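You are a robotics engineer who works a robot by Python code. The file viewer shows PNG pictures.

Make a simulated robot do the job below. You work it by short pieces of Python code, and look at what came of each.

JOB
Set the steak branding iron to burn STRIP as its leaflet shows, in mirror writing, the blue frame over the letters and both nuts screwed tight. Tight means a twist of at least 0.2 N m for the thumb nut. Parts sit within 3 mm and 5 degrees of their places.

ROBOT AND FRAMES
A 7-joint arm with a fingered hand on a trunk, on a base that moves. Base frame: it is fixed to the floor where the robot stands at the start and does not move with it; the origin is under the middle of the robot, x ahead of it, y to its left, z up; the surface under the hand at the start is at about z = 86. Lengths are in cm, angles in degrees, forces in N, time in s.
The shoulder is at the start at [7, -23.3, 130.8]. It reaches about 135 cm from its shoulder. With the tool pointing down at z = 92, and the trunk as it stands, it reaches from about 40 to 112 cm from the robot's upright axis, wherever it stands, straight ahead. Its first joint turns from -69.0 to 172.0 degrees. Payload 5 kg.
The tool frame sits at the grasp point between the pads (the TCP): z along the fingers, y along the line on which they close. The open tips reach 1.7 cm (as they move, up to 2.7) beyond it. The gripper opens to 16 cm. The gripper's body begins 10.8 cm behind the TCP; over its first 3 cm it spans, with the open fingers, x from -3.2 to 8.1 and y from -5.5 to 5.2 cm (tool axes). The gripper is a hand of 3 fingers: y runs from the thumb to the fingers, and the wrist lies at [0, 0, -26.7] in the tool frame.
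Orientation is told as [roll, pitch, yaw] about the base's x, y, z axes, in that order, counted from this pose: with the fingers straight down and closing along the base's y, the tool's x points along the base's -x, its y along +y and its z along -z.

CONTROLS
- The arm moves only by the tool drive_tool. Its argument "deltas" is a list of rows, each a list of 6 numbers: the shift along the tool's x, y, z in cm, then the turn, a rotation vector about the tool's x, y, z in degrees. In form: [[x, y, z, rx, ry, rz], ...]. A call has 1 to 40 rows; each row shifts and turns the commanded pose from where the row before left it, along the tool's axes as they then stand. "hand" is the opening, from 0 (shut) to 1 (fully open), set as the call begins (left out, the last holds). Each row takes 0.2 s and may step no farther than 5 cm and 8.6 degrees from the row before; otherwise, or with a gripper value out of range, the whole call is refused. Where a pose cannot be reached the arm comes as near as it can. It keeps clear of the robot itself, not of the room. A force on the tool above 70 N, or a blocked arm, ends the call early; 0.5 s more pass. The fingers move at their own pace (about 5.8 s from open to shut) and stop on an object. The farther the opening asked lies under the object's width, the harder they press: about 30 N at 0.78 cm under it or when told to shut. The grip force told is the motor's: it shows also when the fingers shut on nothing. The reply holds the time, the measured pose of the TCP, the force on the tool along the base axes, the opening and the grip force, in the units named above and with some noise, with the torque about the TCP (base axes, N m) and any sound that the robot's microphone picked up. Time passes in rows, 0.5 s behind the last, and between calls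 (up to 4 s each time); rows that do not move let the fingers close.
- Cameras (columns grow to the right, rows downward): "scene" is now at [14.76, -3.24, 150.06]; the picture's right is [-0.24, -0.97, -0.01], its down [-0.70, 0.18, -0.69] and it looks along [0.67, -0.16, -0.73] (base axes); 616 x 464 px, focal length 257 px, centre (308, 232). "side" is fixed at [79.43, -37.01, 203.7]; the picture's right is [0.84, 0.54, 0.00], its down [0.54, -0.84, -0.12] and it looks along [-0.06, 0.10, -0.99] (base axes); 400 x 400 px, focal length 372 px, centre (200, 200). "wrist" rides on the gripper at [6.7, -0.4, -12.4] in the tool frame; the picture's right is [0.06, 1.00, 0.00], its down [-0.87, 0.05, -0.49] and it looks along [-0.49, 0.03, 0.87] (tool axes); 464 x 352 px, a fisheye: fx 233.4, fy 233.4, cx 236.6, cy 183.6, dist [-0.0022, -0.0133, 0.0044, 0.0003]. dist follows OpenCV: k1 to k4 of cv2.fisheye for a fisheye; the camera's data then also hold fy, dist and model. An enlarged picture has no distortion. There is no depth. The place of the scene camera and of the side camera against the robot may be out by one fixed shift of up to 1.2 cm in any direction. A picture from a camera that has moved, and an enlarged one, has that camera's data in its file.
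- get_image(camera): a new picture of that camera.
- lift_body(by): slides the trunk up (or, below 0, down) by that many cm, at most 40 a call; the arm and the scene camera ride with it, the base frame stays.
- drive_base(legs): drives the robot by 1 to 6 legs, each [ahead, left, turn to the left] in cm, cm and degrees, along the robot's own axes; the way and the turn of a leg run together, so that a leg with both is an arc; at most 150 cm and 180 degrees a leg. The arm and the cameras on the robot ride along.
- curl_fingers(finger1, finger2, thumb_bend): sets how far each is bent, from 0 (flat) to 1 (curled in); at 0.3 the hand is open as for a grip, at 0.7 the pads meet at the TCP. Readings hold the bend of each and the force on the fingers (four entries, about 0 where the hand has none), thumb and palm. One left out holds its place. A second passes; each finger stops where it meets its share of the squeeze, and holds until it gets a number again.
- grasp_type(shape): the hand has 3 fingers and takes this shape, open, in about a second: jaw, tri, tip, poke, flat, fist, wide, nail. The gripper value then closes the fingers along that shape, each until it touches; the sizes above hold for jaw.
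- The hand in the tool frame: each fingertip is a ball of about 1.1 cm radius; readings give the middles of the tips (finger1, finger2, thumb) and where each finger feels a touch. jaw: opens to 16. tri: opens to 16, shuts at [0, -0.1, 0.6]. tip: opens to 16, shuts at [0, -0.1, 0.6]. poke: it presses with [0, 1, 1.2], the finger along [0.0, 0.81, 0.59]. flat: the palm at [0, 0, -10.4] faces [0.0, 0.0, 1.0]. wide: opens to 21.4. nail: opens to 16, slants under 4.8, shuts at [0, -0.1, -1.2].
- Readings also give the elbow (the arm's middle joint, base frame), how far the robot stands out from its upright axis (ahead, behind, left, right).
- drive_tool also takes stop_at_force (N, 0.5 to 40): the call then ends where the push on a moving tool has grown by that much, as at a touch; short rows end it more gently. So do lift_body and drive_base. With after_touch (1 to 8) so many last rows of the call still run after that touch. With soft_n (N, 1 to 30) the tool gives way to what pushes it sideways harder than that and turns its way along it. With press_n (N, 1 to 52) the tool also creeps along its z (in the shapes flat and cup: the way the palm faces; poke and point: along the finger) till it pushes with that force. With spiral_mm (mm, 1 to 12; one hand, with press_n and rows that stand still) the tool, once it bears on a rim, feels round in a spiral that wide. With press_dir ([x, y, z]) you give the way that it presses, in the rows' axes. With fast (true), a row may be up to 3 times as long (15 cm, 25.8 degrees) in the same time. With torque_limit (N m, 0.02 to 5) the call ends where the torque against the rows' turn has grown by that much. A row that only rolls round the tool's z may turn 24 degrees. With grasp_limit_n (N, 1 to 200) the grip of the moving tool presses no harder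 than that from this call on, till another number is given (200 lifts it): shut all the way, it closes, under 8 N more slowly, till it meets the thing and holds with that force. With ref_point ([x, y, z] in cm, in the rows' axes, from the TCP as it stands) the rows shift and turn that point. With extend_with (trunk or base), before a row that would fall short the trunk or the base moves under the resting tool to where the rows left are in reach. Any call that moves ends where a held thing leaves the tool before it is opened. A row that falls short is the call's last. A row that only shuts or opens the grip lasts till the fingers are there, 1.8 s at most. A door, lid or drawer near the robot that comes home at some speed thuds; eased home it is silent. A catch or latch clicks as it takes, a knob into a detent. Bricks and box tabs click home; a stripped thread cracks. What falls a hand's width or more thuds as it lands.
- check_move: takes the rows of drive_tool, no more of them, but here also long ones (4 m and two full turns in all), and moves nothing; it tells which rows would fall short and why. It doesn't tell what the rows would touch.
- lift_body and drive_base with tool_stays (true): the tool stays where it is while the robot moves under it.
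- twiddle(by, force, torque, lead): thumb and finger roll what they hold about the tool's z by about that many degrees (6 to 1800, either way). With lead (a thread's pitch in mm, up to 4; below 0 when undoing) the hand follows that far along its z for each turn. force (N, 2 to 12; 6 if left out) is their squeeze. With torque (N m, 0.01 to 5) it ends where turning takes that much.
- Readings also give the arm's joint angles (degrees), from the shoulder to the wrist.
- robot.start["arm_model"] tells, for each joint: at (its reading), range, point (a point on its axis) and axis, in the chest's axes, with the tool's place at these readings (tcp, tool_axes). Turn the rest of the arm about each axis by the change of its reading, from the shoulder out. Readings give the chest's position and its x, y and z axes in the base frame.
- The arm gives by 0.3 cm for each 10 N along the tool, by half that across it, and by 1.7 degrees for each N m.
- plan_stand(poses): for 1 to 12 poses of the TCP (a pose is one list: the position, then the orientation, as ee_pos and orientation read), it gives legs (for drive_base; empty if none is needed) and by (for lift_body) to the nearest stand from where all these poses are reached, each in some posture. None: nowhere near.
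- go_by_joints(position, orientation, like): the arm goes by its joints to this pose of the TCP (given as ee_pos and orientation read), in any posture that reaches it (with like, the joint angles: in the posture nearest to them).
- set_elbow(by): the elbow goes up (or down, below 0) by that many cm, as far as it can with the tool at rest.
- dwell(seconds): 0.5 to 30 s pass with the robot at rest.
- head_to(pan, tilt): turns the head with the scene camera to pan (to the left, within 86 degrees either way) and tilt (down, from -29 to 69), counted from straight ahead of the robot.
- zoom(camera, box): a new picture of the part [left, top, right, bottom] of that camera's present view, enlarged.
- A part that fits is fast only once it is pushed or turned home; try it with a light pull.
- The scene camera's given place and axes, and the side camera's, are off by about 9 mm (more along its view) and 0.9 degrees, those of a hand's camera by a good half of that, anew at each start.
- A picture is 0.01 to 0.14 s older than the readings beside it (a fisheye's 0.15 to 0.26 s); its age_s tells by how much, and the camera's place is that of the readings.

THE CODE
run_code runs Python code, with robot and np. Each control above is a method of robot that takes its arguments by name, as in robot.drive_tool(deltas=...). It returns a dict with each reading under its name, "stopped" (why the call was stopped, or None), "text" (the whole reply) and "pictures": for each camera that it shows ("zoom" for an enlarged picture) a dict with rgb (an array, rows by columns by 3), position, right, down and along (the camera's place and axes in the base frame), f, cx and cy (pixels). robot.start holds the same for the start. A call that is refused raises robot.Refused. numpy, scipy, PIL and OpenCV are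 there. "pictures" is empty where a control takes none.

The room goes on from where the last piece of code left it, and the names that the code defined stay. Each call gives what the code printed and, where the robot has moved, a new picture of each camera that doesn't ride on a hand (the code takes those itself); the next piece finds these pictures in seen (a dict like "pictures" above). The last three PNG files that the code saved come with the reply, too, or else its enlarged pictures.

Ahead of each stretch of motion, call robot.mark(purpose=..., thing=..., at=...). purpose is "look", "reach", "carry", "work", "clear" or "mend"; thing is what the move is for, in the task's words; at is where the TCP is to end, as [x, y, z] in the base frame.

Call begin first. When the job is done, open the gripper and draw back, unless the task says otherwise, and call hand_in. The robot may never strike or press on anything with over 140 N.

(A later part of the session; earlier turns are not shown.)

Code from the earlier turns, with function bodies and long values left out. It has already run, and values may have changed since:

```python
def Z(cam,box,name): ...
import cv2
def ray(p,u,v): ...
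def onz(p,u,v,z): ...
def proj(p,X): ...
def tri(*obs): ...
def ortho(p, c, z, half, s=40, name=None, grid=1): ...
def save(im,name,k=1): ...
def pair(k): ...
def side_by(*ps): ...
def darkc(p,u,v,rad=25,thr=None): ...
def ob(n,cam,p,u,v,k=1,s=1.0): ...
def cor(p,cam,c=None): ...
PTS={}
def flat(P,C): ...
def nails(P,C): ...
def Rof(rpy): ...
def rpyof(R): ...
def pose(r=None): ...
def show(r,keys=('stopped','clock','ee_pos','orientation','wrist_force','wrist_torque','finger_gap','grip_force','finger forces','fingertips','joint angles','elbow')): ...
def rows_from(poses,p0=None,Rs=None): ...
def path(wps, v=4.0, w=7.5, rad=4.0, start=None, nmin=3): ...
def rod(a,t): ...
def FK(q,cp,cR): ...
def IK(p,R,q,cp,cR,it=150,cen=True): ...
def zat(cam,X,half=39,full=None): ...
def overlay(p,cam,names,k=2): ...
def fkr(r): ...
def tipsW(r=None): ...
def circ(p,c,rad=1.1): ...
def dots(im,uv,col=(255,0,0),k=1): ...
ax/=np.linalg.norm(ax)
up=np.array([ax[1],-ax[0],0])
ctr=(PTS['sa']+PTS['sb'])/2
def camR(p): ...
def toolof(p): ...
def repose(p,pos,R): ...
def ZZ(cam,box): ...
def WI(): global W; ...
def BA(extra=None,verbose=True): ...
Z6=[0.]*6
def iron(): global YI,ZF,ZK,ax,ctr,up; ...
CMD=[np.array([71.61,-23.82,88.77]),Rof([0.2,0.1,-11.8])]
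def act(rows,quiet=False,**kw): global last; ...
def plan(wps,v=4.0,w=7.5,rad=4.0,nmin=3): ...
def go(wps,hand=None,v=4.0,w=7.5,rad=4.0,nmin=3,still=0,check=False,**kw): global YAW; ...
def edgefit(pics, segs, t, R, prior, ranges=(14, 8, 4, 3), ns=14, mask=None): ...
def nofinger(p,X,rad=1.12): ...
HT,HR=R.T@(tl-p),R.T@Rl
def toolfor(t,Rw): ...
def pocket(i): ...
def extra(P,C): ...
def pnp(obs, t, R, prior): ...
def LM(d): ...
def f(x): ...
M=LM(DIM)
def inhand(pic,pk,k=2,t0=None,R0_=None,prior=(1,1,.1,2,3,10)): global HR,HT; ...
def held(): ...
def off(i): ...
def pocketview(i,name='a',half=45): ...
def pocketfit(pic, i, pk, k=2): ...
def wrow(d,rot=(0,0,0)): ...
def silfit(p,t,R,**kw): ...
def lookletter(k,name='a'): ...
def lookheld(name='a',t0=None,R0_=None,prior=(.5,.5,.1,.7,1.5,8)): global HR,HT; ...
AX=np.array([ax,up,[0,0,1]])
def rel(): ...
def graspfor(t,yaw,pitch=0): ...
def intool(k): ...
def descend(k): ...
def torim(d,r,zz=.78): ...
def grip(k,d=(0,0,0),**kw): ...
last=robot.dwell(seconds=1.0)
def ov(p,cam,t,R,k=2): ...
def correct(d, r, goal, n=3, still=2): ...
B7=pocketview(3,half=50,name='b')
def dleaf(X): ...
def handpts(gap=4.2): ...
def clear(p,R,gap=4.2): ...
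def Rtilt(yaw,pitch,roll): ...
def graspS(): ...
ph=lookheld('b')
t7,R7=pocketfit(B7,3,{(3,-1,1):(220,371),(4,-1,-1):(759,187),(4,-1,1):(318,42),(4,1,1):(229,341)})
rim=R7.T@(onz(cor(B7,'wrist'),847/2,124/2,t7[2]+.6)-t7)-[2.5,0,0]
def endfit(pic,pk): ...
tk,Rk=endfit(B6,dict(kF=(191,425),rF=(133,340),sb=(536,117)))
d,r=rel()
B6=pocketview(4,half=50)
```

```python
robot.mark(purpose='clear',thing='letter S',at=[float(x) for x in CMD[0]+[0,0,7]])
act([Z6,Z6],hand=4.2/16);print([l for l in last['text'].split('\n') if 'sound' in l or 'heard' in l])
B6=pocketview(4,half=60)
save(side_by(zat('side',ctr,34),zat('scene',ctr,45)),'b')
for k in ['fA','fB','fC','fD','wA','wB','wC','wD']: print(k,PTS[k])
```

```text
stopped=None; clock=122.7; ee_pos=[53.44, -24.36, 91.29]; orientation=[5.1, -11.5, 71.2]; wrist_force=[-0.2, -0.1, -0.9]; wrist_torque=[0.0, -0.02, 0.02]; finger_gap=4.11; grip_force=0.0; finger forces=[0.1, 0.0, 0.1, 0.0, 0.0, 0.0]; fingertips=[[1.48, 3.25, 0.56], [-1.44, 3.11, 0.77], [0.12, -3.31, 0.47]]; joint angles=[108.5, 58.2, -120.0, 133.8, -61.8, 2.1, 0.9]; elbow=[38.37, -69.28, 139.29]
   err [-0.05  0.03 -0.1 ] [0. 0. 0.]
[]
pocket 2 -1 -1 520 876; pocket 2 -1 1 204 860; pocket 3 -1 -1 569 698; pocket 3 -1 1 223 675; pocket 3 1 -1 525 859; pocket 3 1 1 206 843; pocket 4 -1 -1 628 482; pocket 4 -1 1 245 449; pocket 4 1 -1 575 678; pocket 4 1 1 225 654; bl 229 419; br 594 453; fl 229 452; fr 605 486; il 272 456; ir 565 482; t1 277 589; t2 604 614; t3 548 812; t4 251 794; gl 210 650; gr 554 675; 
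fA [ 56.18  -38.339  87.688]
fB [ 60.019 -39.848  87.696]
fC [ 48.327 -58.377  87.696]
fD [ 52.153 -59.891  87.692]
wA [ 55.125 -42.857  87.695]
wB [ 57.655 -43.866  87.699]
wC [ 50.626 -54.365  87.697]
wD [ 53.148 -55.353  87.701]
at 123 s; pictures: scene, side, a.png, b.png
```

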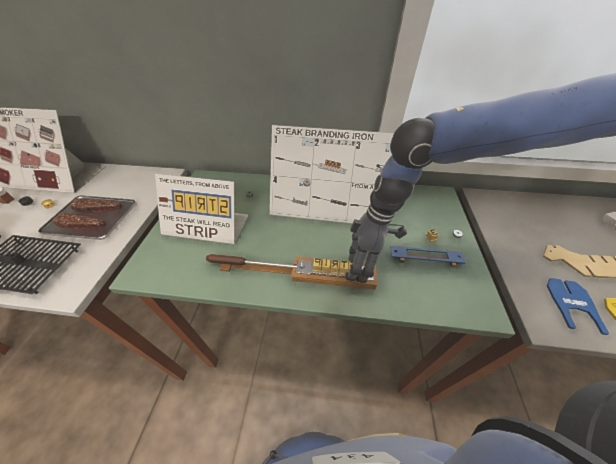

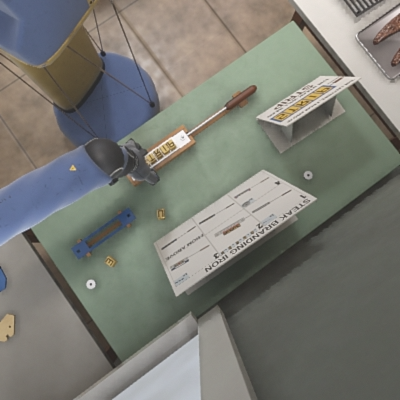

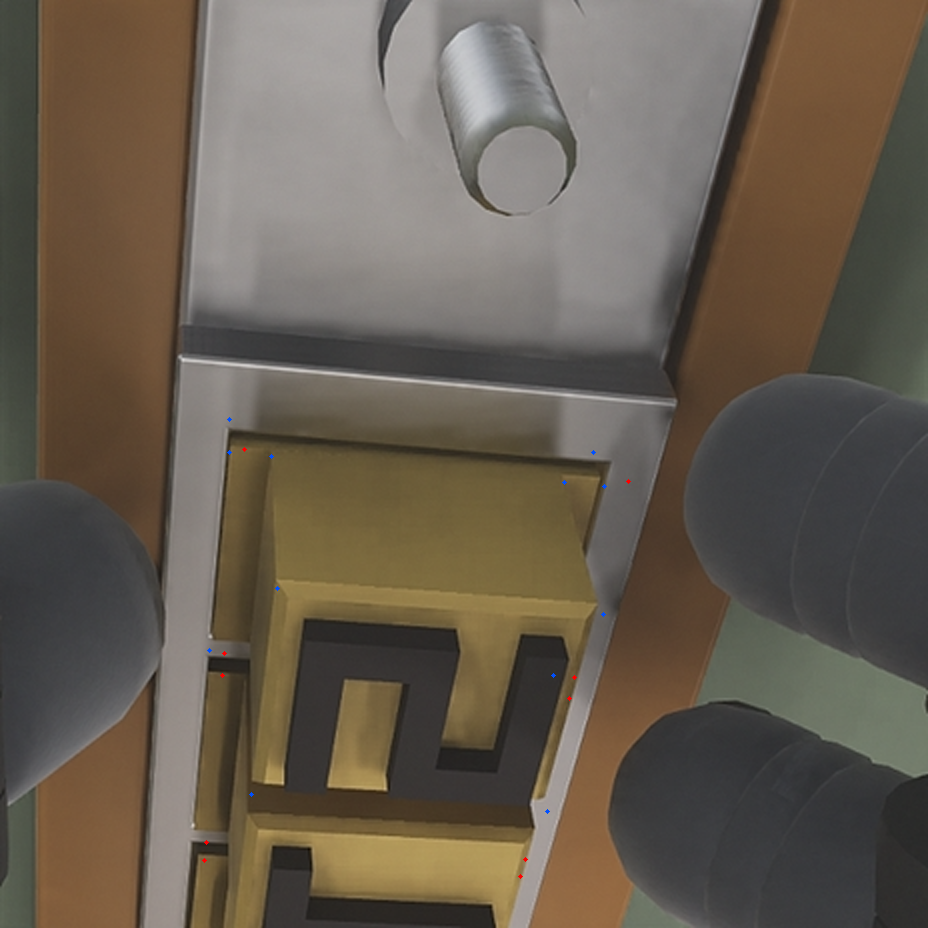

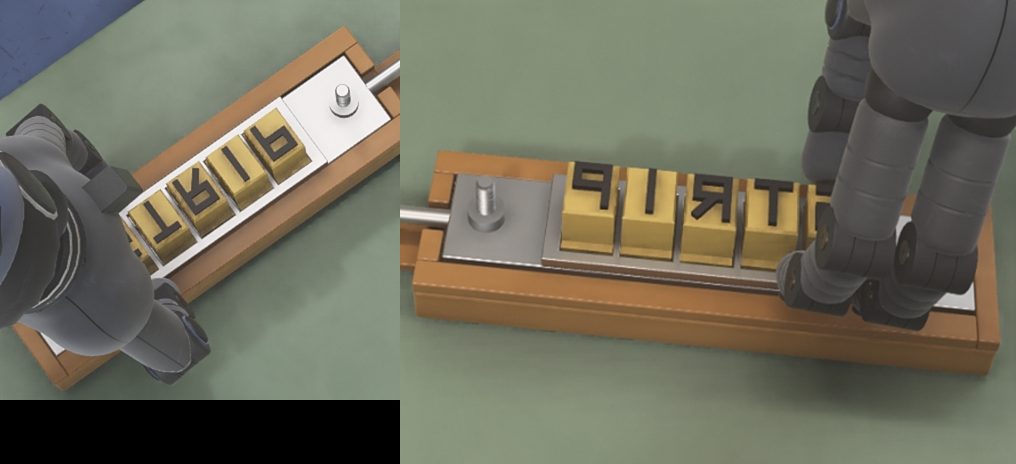

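```python
FC=np.mean([PTS[k] for k in ['fA','fB','fC','fD','wA','wB','wC','wD']],0);fa=PTS['fA']+PTS['fB']-PTS['fC']-PTS['fD'];YF=np.degrees(np.arctan2(fa[1],fa[0]));RF=Rof([0,0,YF])
print(FC,YF,{k:(RF.T@(PTS[k]-FC)).round(3) for k in ['fA','fB','fC','fD','wA','wB','wC','wD']})
g=FC+[0,0,-.15+.55]
robot.mark(purpose='reach',thing='blue frame',at=[float(x) for x in g]);YAW=71.2
go([(CMD[0]+[0,0,7],[4,-9,YAW]),(g+[0,0,9],[0,0,YF]),(g+[0,0,3],[0,0,YF])],hand=5.6/16,still=2,rad=3,check=True)
save(side_by(zat('side',ctr,34),zat('scene',ctr,45)),'b');save(WI()['rgb'],'c',2)
F1=zat('wrist',FC,130);save(overlay(F1,'wrist',['fA','fB','fC','fD','wA','wB','wC','wD']),'a')
```

```text
[ 54.154 -49.112  87.696] 68.58486132885092 {'fA': array([-10.769,   2.047,   0.007]), 'fB': array([-10.766,  -2.078,  -0.   ]), 'fC': array([10.753,  2.042, -0.   ]), 'fD': array([10.765, -2.072,  0.003]), 'wA': array([-6.178,  1.379,  0.   ]), 'wB': array([-6.162, -1.344, -0.004]), 'wC': array([ 6.178,  1.367, -0.001]), 'wD': array([ 6.178, -1.342, -0.005])}
stopped=None; clock=125.6; ee_pos=[54.3, -49.21, 91.27]; orientation=[0.1, 0.1, 68.6]; wrist_force=[0.7, 0.0, 0.2]; wrist_torque=[0.0, -0.06, -0.01]; finger_gap=5.48; grip_force=0.0; finger forces=[0.0, 0.0, 0.0, 0.1, 0.0, 0.0]; fingertips=[[1.53, 3.85, 0.62], [-1.55, 3.9, 0.77], [0.04, -4.02, 0.48]]; joint angles=[115.8, 75.1, -125.0, 125.3, -78.5, -0.7, -20.5]; elbow=[24.03, -76.74, 136.67]
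   err [ 0.146 -0.098  0.174] [-0.057  0.13   0.015]
fA 486.8 804.3
fB 377.7 798.0
fC 608.8 35.6
fD 403.2 14.2
wA 482.6 706.8
wB 402.5 701.3
wC 539.4 292.9
wD 425.5 283.1
at 126 s; pictures: scene, side, b.png, c.png, a.png
```

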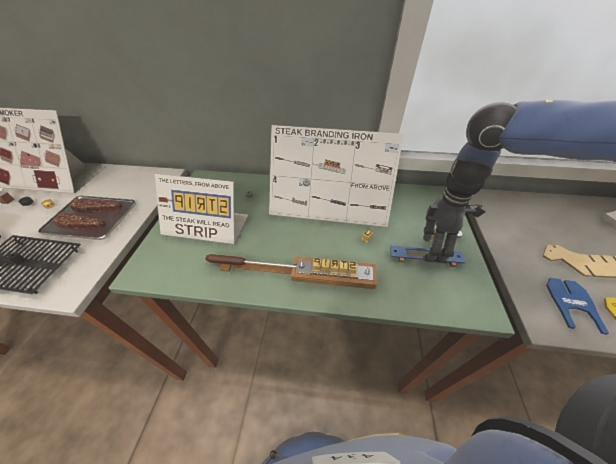

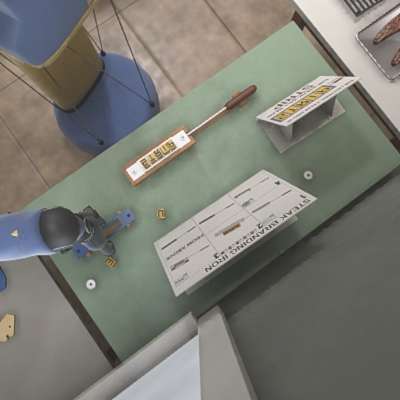

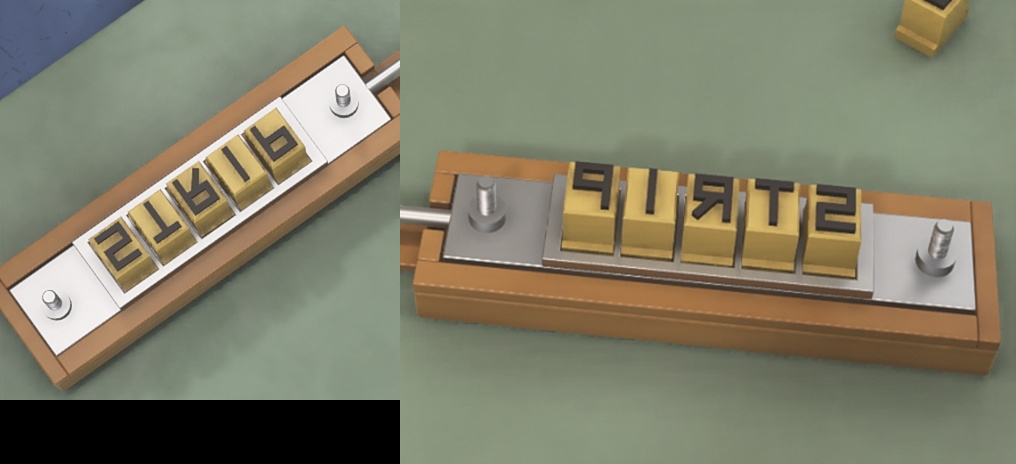

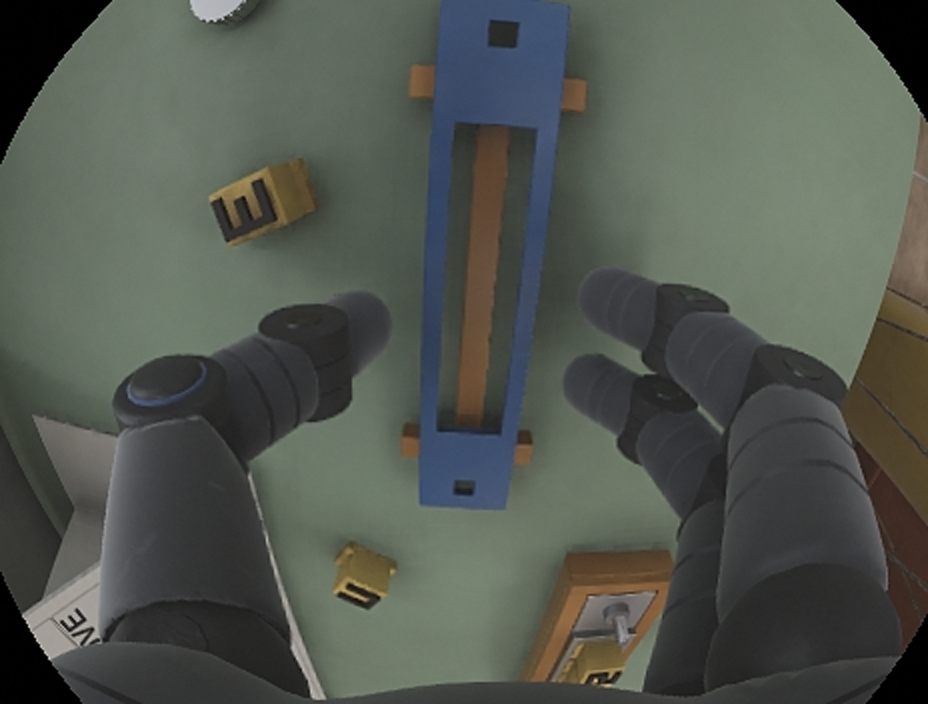

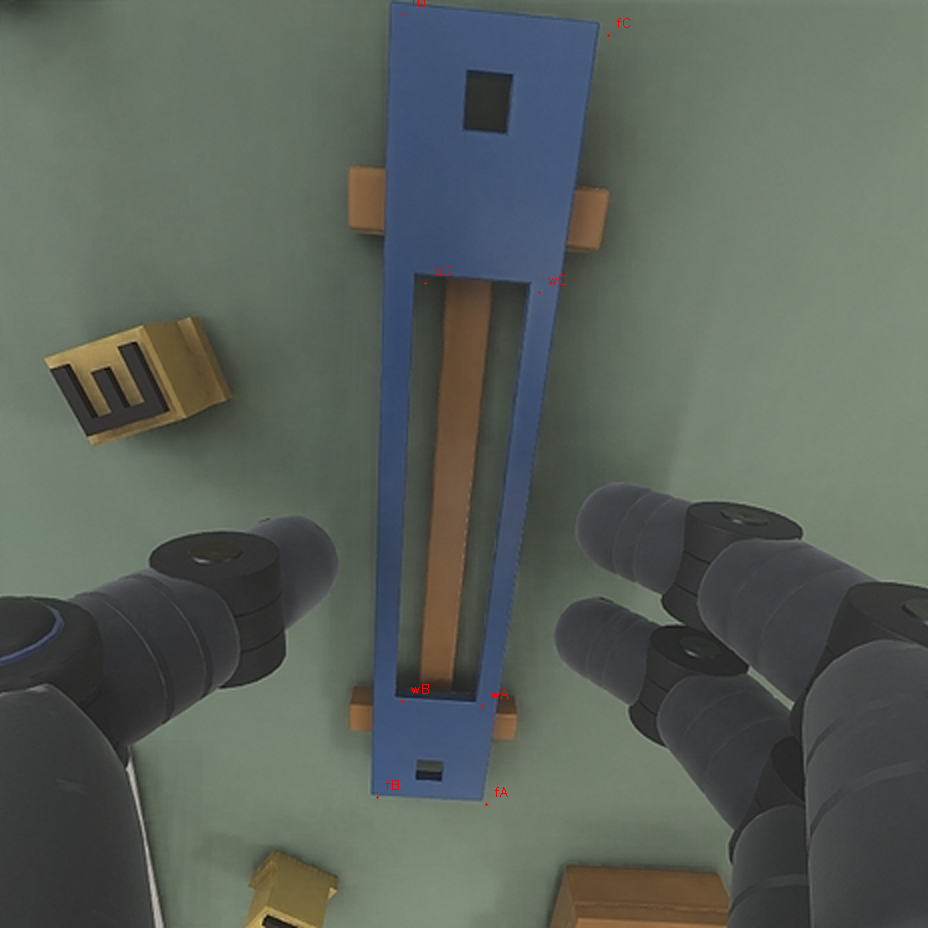

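```python
FM=dict(fA=(-10.765,2.06,0),fB=(-10.765,-2.06,0),fC=(10.765,2.06,0),fD=(10.765,-2.06,0),wA=(-6.175,1.36,0),wB=(-6.175,-1.36,0),wC=(6.175,1.36,0),wD=(6.175,-1.36,0))
q=cor(F1,'wrist')
tf,Rf=pnp([(q,FM[n],u/2,v/2) for n,(u,v) in dict(fA=(483,800),fB=(372,794),fC=(599,22),fD=(392,2),wA=(476,702),wB=(395,697),wC=(531,282),wD=(414,273)).items()],FC,RF,(.4,.4,.3,.3,.3,1));print(tf,rpyof(Rf))
for uv in [(466,69),(514,74),(508,135),(463,130),(416,780),(442,781)]: print(Rf.T@(onz(q,uv[0]/2,uv[1]/2,tf[2])-tf))
mv=tf+[0,0,-.15+.58]-pose()[0];print(mv)
act([wrow(mv*[.5,.5,.15]),wrow(mv*[.5,.5,.3]),wrow(mv*[0,0,.3]),wrow(mv*[0,0,.17]),wrow(mv*[0,0,.08]),Z6,Z6],stop_at_force=4)
F2=zat('wrist',tf,130);save(overlay(F2,'wrist',list(FM)),'a')
save(zat('scene',tf,45)['rgb'],'b',1.5)
```

```text
pnp res [-0.5  0.2  0.3  0.  -0.  -0.1 -0.1 -0.4  0.1 -0.2  0.4 -0.3 -0.5  0.6
  0.5  0.2]
[ 54.302 -49.368  87.672] [ 0.003 -0.089 68.672]
[ 9.865 -0.51  -0.015]
[ 9.859  0.48  -0.015]
[ 8.872  0.485 -0.014]
[ 8.886 -0.481 -0.014]
[-9.94  -0.475  0.015]
[-9.913  0.484  0.015]
[ 0.002 -0.158 -3.168]
stopped=None; clock=127.5; ee_pos=[54.13, -49.1, 87.94]; orientation=[0.2, 0.1, 68.7]; wrist_force=[-0.6, -0.4, 2.7]; wrist_torque=[0.02, 0.05, 0.03]; finger_gap=5.49; grip_force=0.0; finger forces=[0.0, 1.7, 0.1, 0.1, 0.0, 0.0]; fingertips=[[1.53, 3.85, 0.62], [-1.55, 3.9, 0.77], [0.04, -4.02, 0.48]]; joint angles=[113.0, 74.7, -126.8, 124.2, -74.9, -3.3, -21.5]; elbow=[24.13, -76.84, 135.71]
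   err [-0.026  0.17   0.013] [-0.02   0.223  0.115]
fA 497.5 821.2
fB 364.4 814.0
wA 492.6 710.9
wB 393.2 704.6
wC 569.5 197.1
wD 416.8 183.6
at 128 s; pictures: scene, side, a.png, b.png
```

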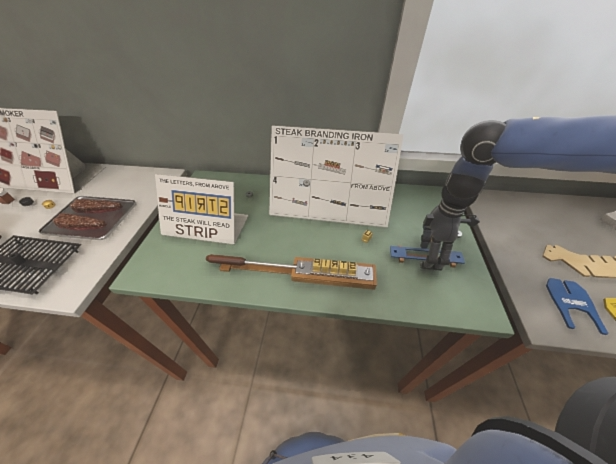

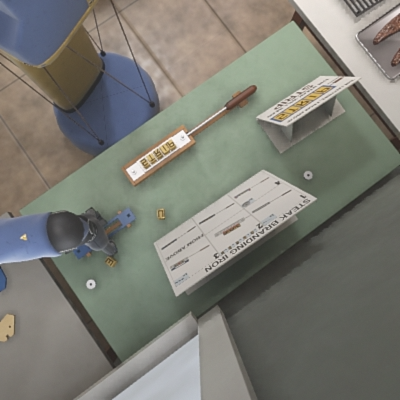

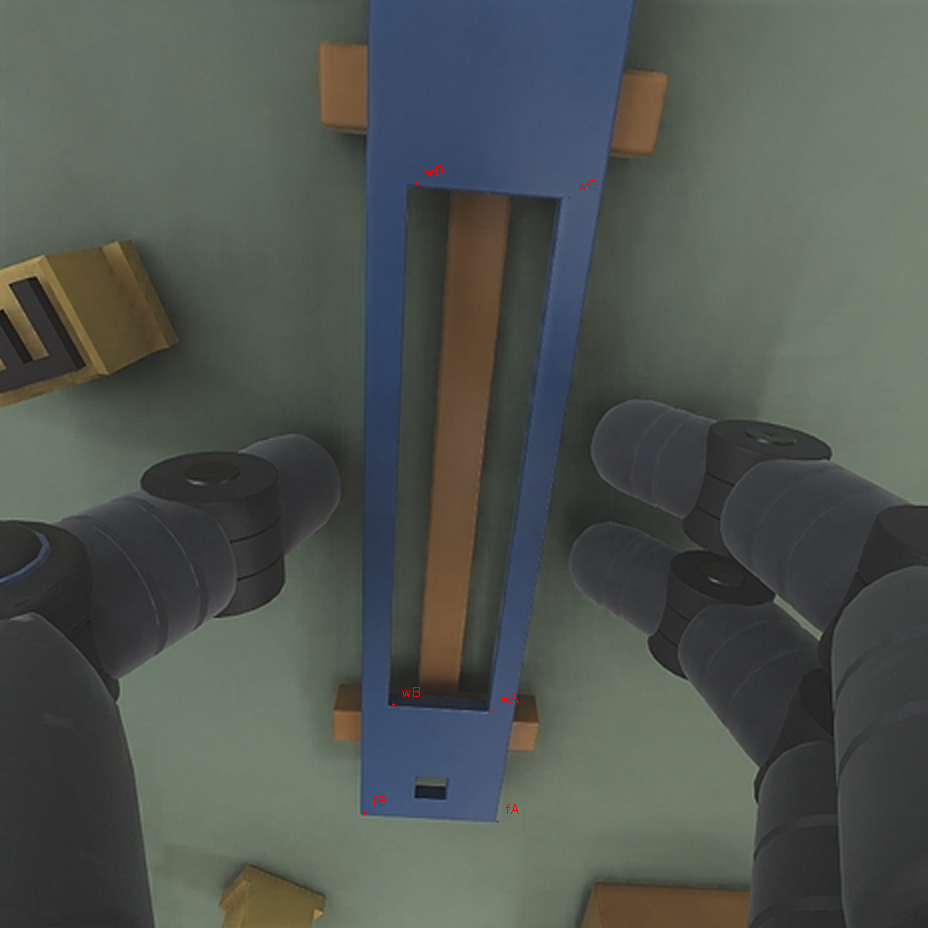

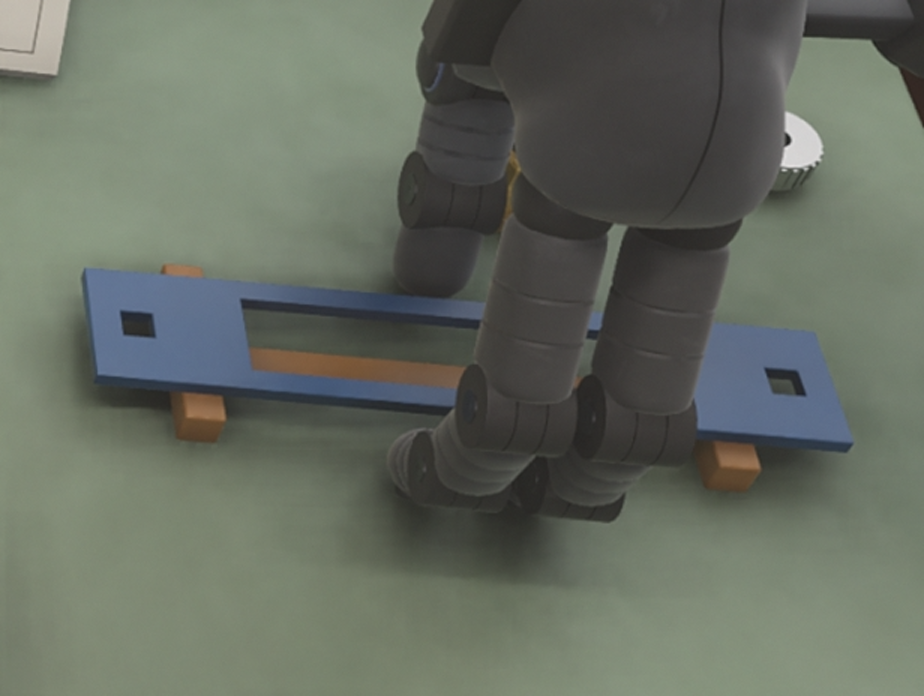

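```python
def framefit(pic,pk,t0,R0_,prior=(.4,.4,.3,.3,.3,1)):
    t,R=pnp([(cor(pic,'wrist'),FM[n],u/2,v/2) for n,(u,v) in pk.items()],t0,R0_,prior);print(t,rpyof(R),'tips',((tipsW()-t)@R).round(2).tolist());return t,R
tf,Rf=framefit(F2,dict(wA=(489,712),wB=(389,706),wC=(562,197),wD=(408,184),fA=(496,821),fB=(361,814)),tf,Rf)
act([wrow([0,0,.2])]+[Z6]*10,hand=0.,grasp_limit_n=15);print(last.get('touch'))
F3=zat('wrist',tf,130);save(overlay(F3,'wrist',list(FM)),'a')
```

```text
pnp res [-0.3 -0.4 -0.  -0.3 -0.1  0.   0.1 -0.1 -0.3  0.4  0.6  0.4]
[ 54.263 -49.144  87.712] [ 0.001 -0.013 68.745] tips [[1.54, 3.99, 0.38], [-1.54, 4.04, 0.53], [0.05, -3.88, 0.27]]
stopped=None; clock=129.8; ee_pos=[54.23, -49.18, 88.03]; orientation=[0.1, 0.1, 68.6]; wrist_force=[0.1, 0.3, 0.1]; wrist_torque=[0.01, -0.02, 0.02]; finger_gap=3.69; grip_force=14.6; finger forces=[6.8, 6.9, 0.0, 0.0, 14.0, 0.1]; fingertips=[[1.55, 3.0, 0.57], [-1.48, 3.04, 0.65], [0.0, -2.92, 0.54]]; joint angles=[113.1, 74.7, -126.7, 124.2, -75.1, -3.3, -21.4]; elbow=[24.13, -76.84, 135.71]
   err [ 0.074  0.09  -0.097] [-0.057  0.13   0.015]
[[1.48, 2.29, 0.6], [-1.48, 2.23, 0.6], [-0.03, -2.05, 0.47]]
fA 502.7 805.0
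fB 368.8 797.7
wA 498.0 693.9
wB 398.1 687.5
wC 576.3 178.4
wD 423.4 165.2
at 130 s; pictures: scene, side, a.png
```

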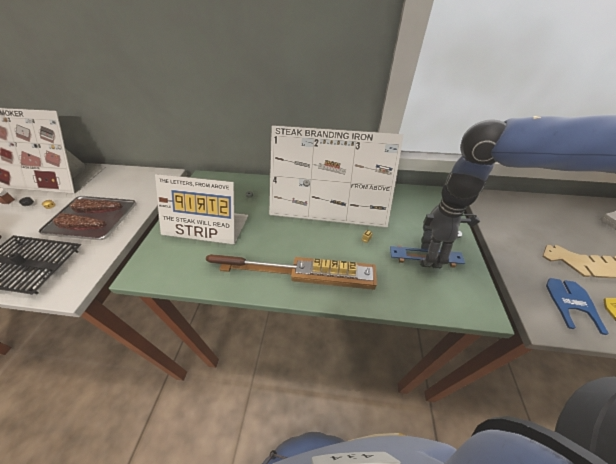

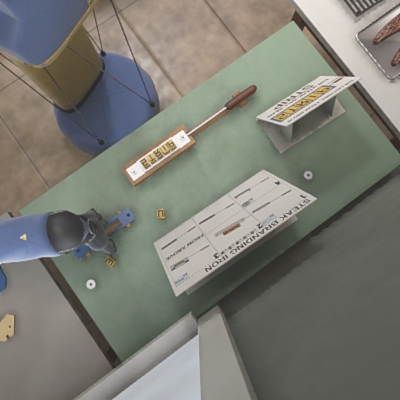

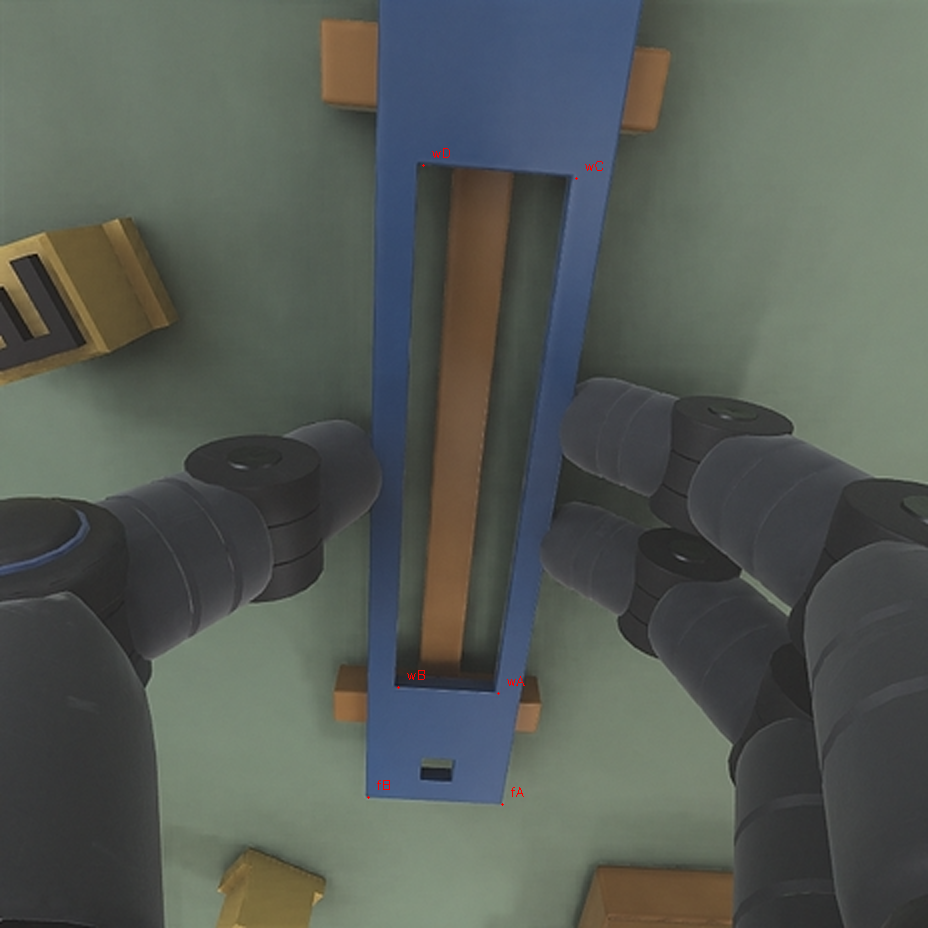

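```python
tf,Rf=framefit(F3,dict(wA=(495,692),wB=(395,686),wC=(572,176),wD=(417,162),fA=(502,804),fB=(366,796)),tf,Rf,(.4,.4,.3,1,.3,1))
pp,R=pose();HT,HR=R.T@(tf-pp),R.T@Rf
IC=np.r_[(ctr-0.08*ax+0.2*up)[:2],ZK+.4]
tp,te=toolfor(IC,Rof([0,0,YI+.1]));print(tp,te)
robot.mark(purpose='carry',thing='blue frame',at=[float(x) for x in tp])
go([(CMD[0]+[0,0,9],te),(tp+[0,0,7],te),(tp+[0,0,3.3],te)],still=3,rad=2.5,v=3,check=True)
F4=zat('wrist',held()[0],130);save(F4['rgb'],'a',2)
save(side_by(zat('side',ctr+[0,0,3],40),zat('scene',ctr+[0,0,3],50)),'b',1.3)
```

```text
pnp res [-0.1  0.1 -0.1  0.1 -0.3 -0.3  0.3  0.1 -0.5 -0.1  0.6  0.1]
[ 54.214 -49.179  87.687] [ 0.093  0.019 68.634] tips [[1.54, 2.99, 0.22], [-1.49, 3.02, 0.31], [-0.0, -2.93, 0.2]]
[ 55.248 -19.573  90.225] [ 0.007  0.081 68.681]
stopped=None; clock=133.9; ee_pos=[55.38, -19.53, 93.46]; orientation=[0.1, 0.2, 68.7]; wrist_force=[-0.4, 0.4, -2.6]; wrist_torque=[-0.01, 0.04, 0.01]; finger_gap=3.69; grip_force=15.2; finger forces=[6.8, 6.8, 0.0, 0.1, 13.6, 0.0]; fingertips=[[1.55, 3.0, 0.57], [-1.48, 3.04, 0.65], [0.0, -2.92, 0.54]]; joint angles=[109.8, 42.3, -117.1, 133.1, -70.6, 1.5, 18.9]; elbow=[48.64, -58.52, 143.84]
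   err [ 0.132  0.043 -0.065] [-0.077  0.13   0.019]
at 134 s; pictures: scene, side, a.png, b.png
```

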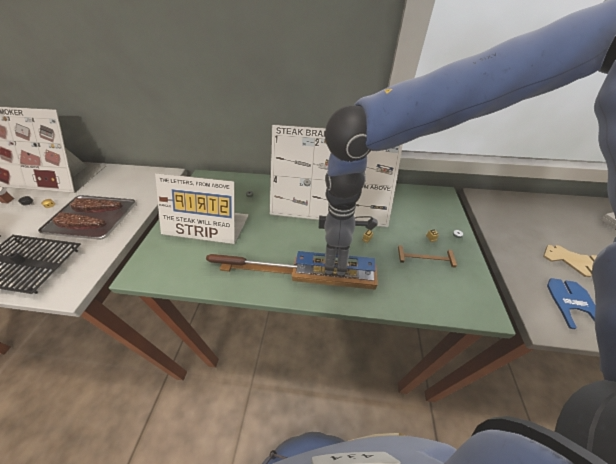

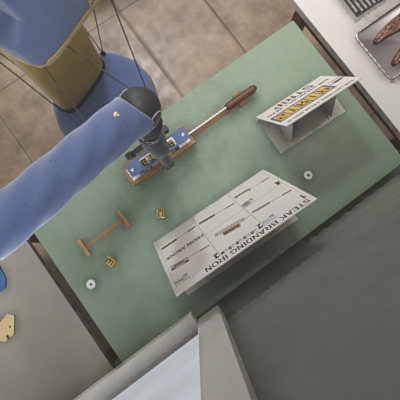

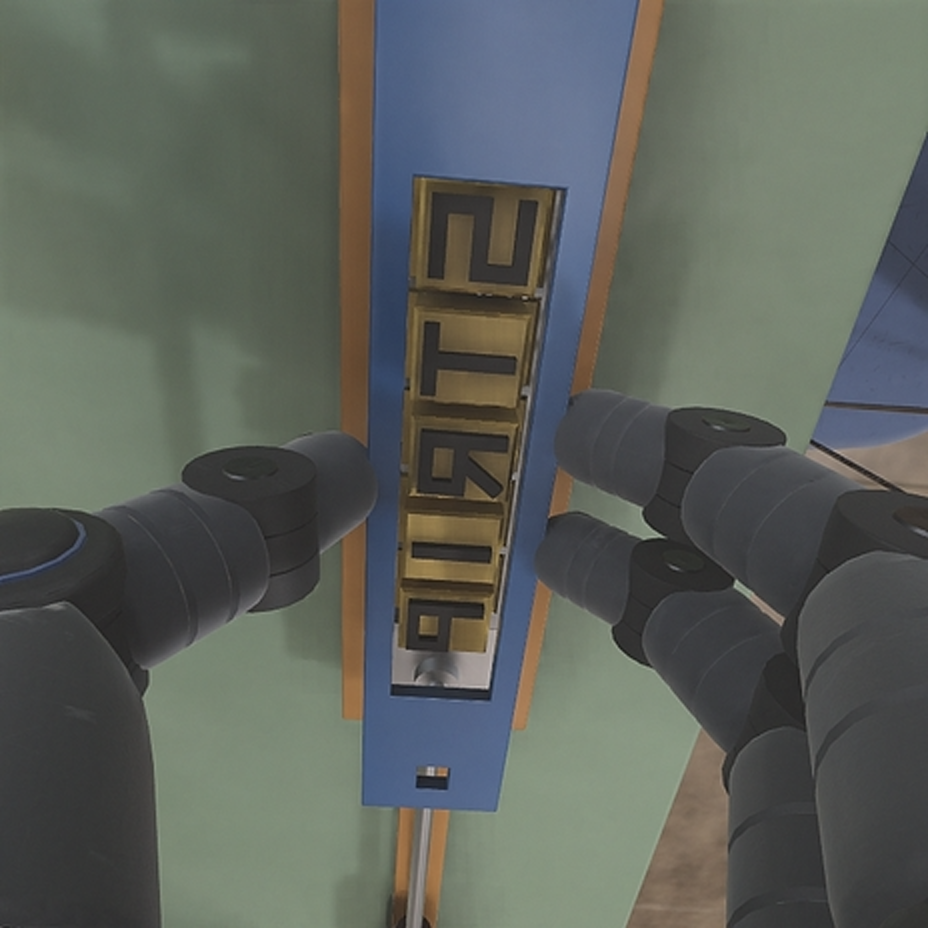

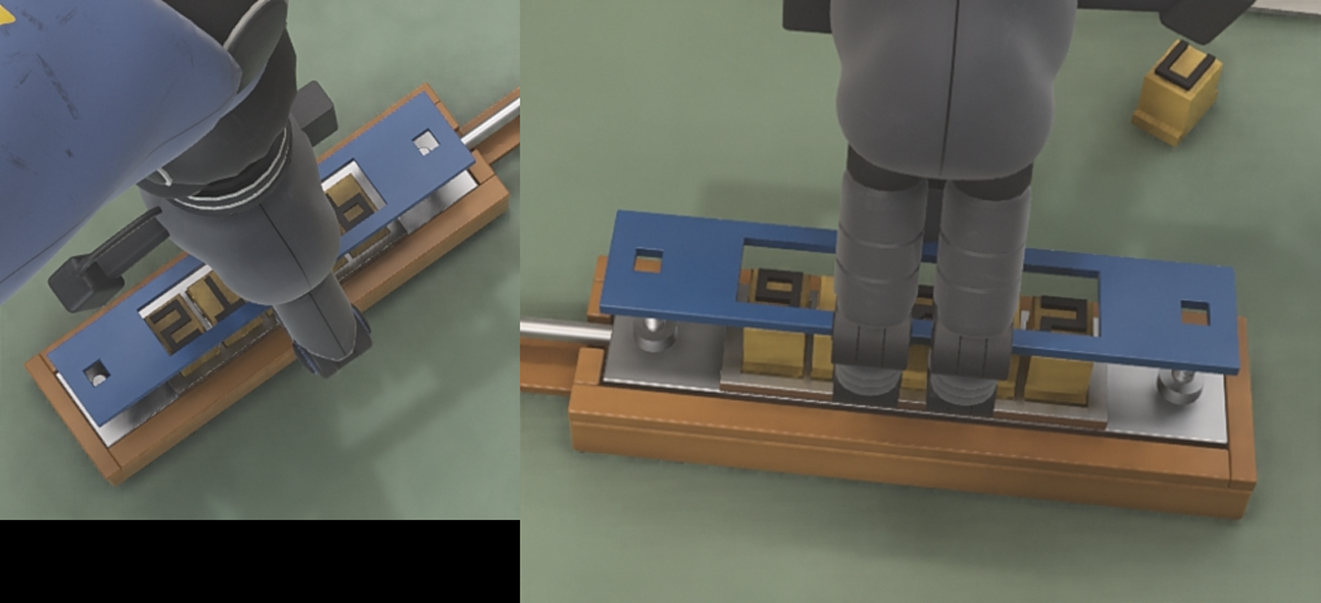

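```python
def ends(na='a',nb='b'):
    tl,Rl=held();out=[]
    for s,nm,hf_ in ((4.3,na,55),(-3.8,nb,42)):
        p=zat('wrist',tl+Rl@[s,0,.5],hf_);q=cor(p,'wrist');im=cv2.resize(p['rgb'],None,fx=2,fy=2,interpolation=cv2.INTER_CUBIC);im=np.clip(im*1.4,0,255).astype(np.uint8)
        for n in ('wA','wB','wC','wD'):
            u,v=proj(q,tl+Rl@FM[n])[0]*2
            if 0<u<928 and 0<v<928: cv2.circle(im,(int(u),int(v)),2,(0,255,0),-1);print(n,round(u),round(v),end='; ')
        for j in range(5):
            for n in ('t1','t2','t3','t4'):
                u,v=proj(q,IC-[0,0,1.0]+Rof([0,0,YI+.1])@(np.array(M[n])+[2.5*j-5,0,0]))[0]*2
                if 0<u<928 and 0<v<928: cv2.circle(im,(int(u),int(v)),2,(255,0,0),-1);print(j,n,round(u),round(v),end='; ')
        print();save(im,nm);out.append(p)
    return out
G1,G2=ends()
```

```text
wC 689 278; wD 300 244; 2 t1 301 863; 2 t2 575 883; 3 t1 315 585; 3 t2 613 609; 3 t3 580 845; 3 t4 303 824; 4 t1 333 254; 4 t2 659 282; 4 t3 620 563; 4 t4 318 539; 
wA 647 793; wB 254 769; 0 t1 308 355; 0 t2 676 379; 0 t3 643 613; 0 t4 296 591; 1 t1 325 39; 1 t2 720 66; 1 t3 682 335; 1 t4 311 311; 2 t3 727 15;
at 134 s; pictures: a.png, b.png
```

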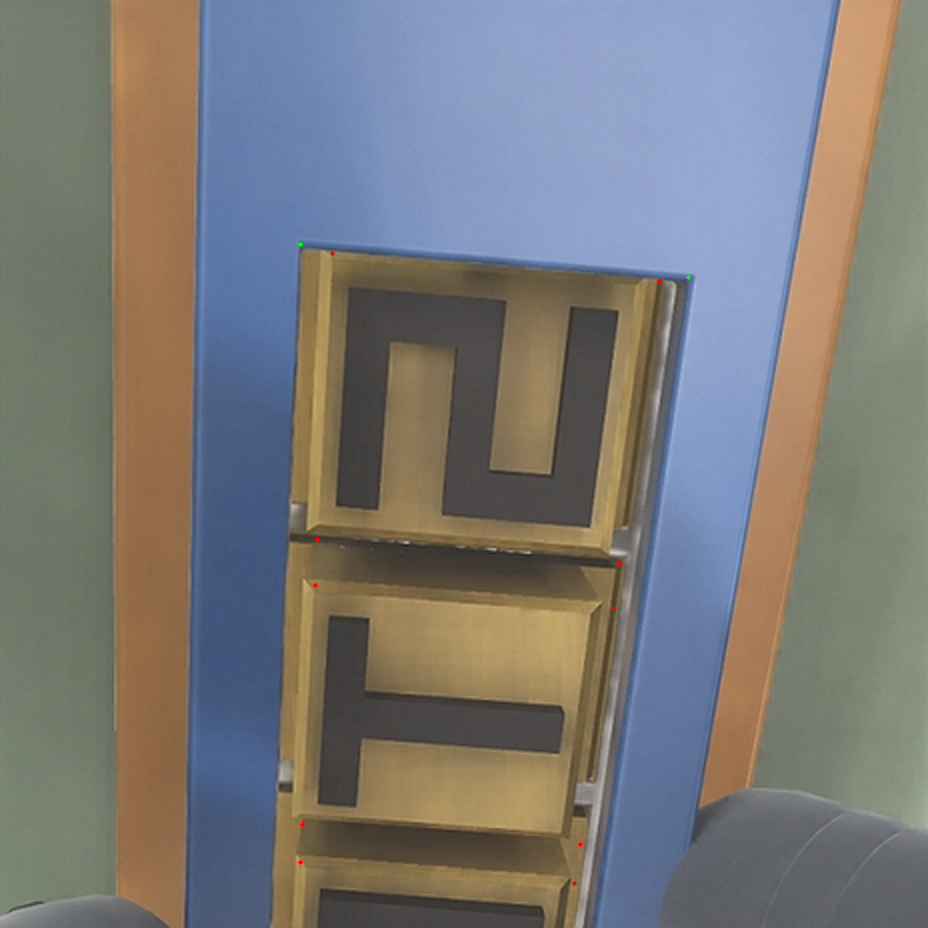

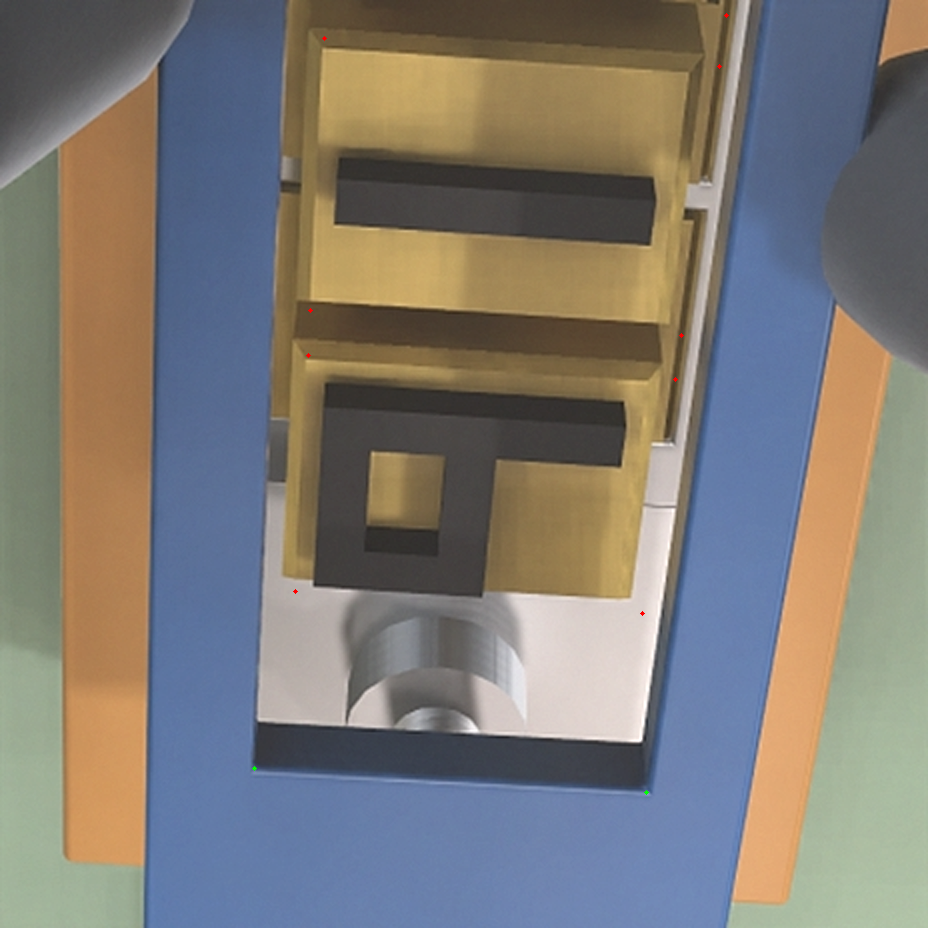

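```python
def rowfit(*sets):
    global tk,Rk
    tk,Rk=pnp([(cor(p,'wrist'),np.array(M[n])+[2.5*j-5,0,1.0],u/2,v/2) for p,pk in sets for (j,n),(u,v) in pk.items()],IC,Rof([0,0,YI+.1]),(.3,.3,.3,.2,.2,.5))
    print('row shift',AX@(tk-IC),rpyof(Rk)-[0,0,YI]);return rel()
d,r=rowfit((G1,{(4,'t4'):(305,529),(4,'t3'):(608,554),(3,'t1'):(303,577),(3,'t2'):(602,601),(3,'t3'):(568,836),(3,'t4'):(290,816),(2,'t1'):(289,853),(2,'t2'):(567,874)}),
 (G2,{(1,'t1'):(310,28),(1,'t2'):(703,55),(1,'t4'):(296,302),(1,'t3'):(667,325),(0,'t1'):(294,337),(0,'t2'):(662,362),(0,'t4'):(283,577),(0,'t3'):(631,598)}))
correct(d,r*[0,0,1],[0,0,2.3],n=3)
G1,G2=ends()
```

```text
pnp res [ 0.2  0.7 -0.3  0.2  0.1 -0.4 -0.4 -0.6  0.5  0.1  0.9 -0.1  0.4  0.7
 -1.7  0.2 -0.2 -1.1  0.6 -1.   0.3 -2.2  0.2 -1.6  0.2  2.5 -0.3  1.9
  0.   0.4 -0.7  0.7]
row shift [-0.066  0.108 -0.049] [-0.005  0.243  0.149]
rel (ax,up,z) [ 0.154 -0.001  3.284] rot [ 0.151  0.046 -0.03 ]
stopped=None; clock=135.0; ee_pos=[55.11, -19.73, 92.54]; orientation=[0.1, 0.1, 68.6]; wrist_force=[0.4, -0.1, -1.8]; wrist_torque=[-0.01, -0.02, -0.02]; finger_gap=3.69; grip_force=15.2; finger forces=[6.8, 6.8, 0.0, 0.0, 13.6, 0.1]; fingertips=[[1.55, 3.0, 0.57], [-1.48, 3.04, 0.65], [0.0, -2.92, 0.54]]; joint angles=[108.9, 42.5, -117.5, 133.1, -70.4, 0.4, 18.7]; elbow=[49.04, -58.76, 143.48]
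   err [-0.082 -0.014 -0.   ] [ 0.016  0.093 -0.111]
wC 672 292; wD 287 259; 3 t1 273 651; 3 t2 584 674; 3 t3 551 916; 3 t4 262 895; 4 t1 287 308; 4 t2 630 337; 4 t3 590 628; 4 t4 275 603; 
wA 633 800; wB 239 776; 0 t1 258 472; 0 t2 641 496; 0 t3 608 732; 0 t4 247 711; 1 t1 271 150; 1 t2 684 178; 1 t3 647 451; 1 t4 260 427; 2 t3 691 126; 2 t4 274 98;
at 135 s; pictures: scene, side, a.png, b.png
```

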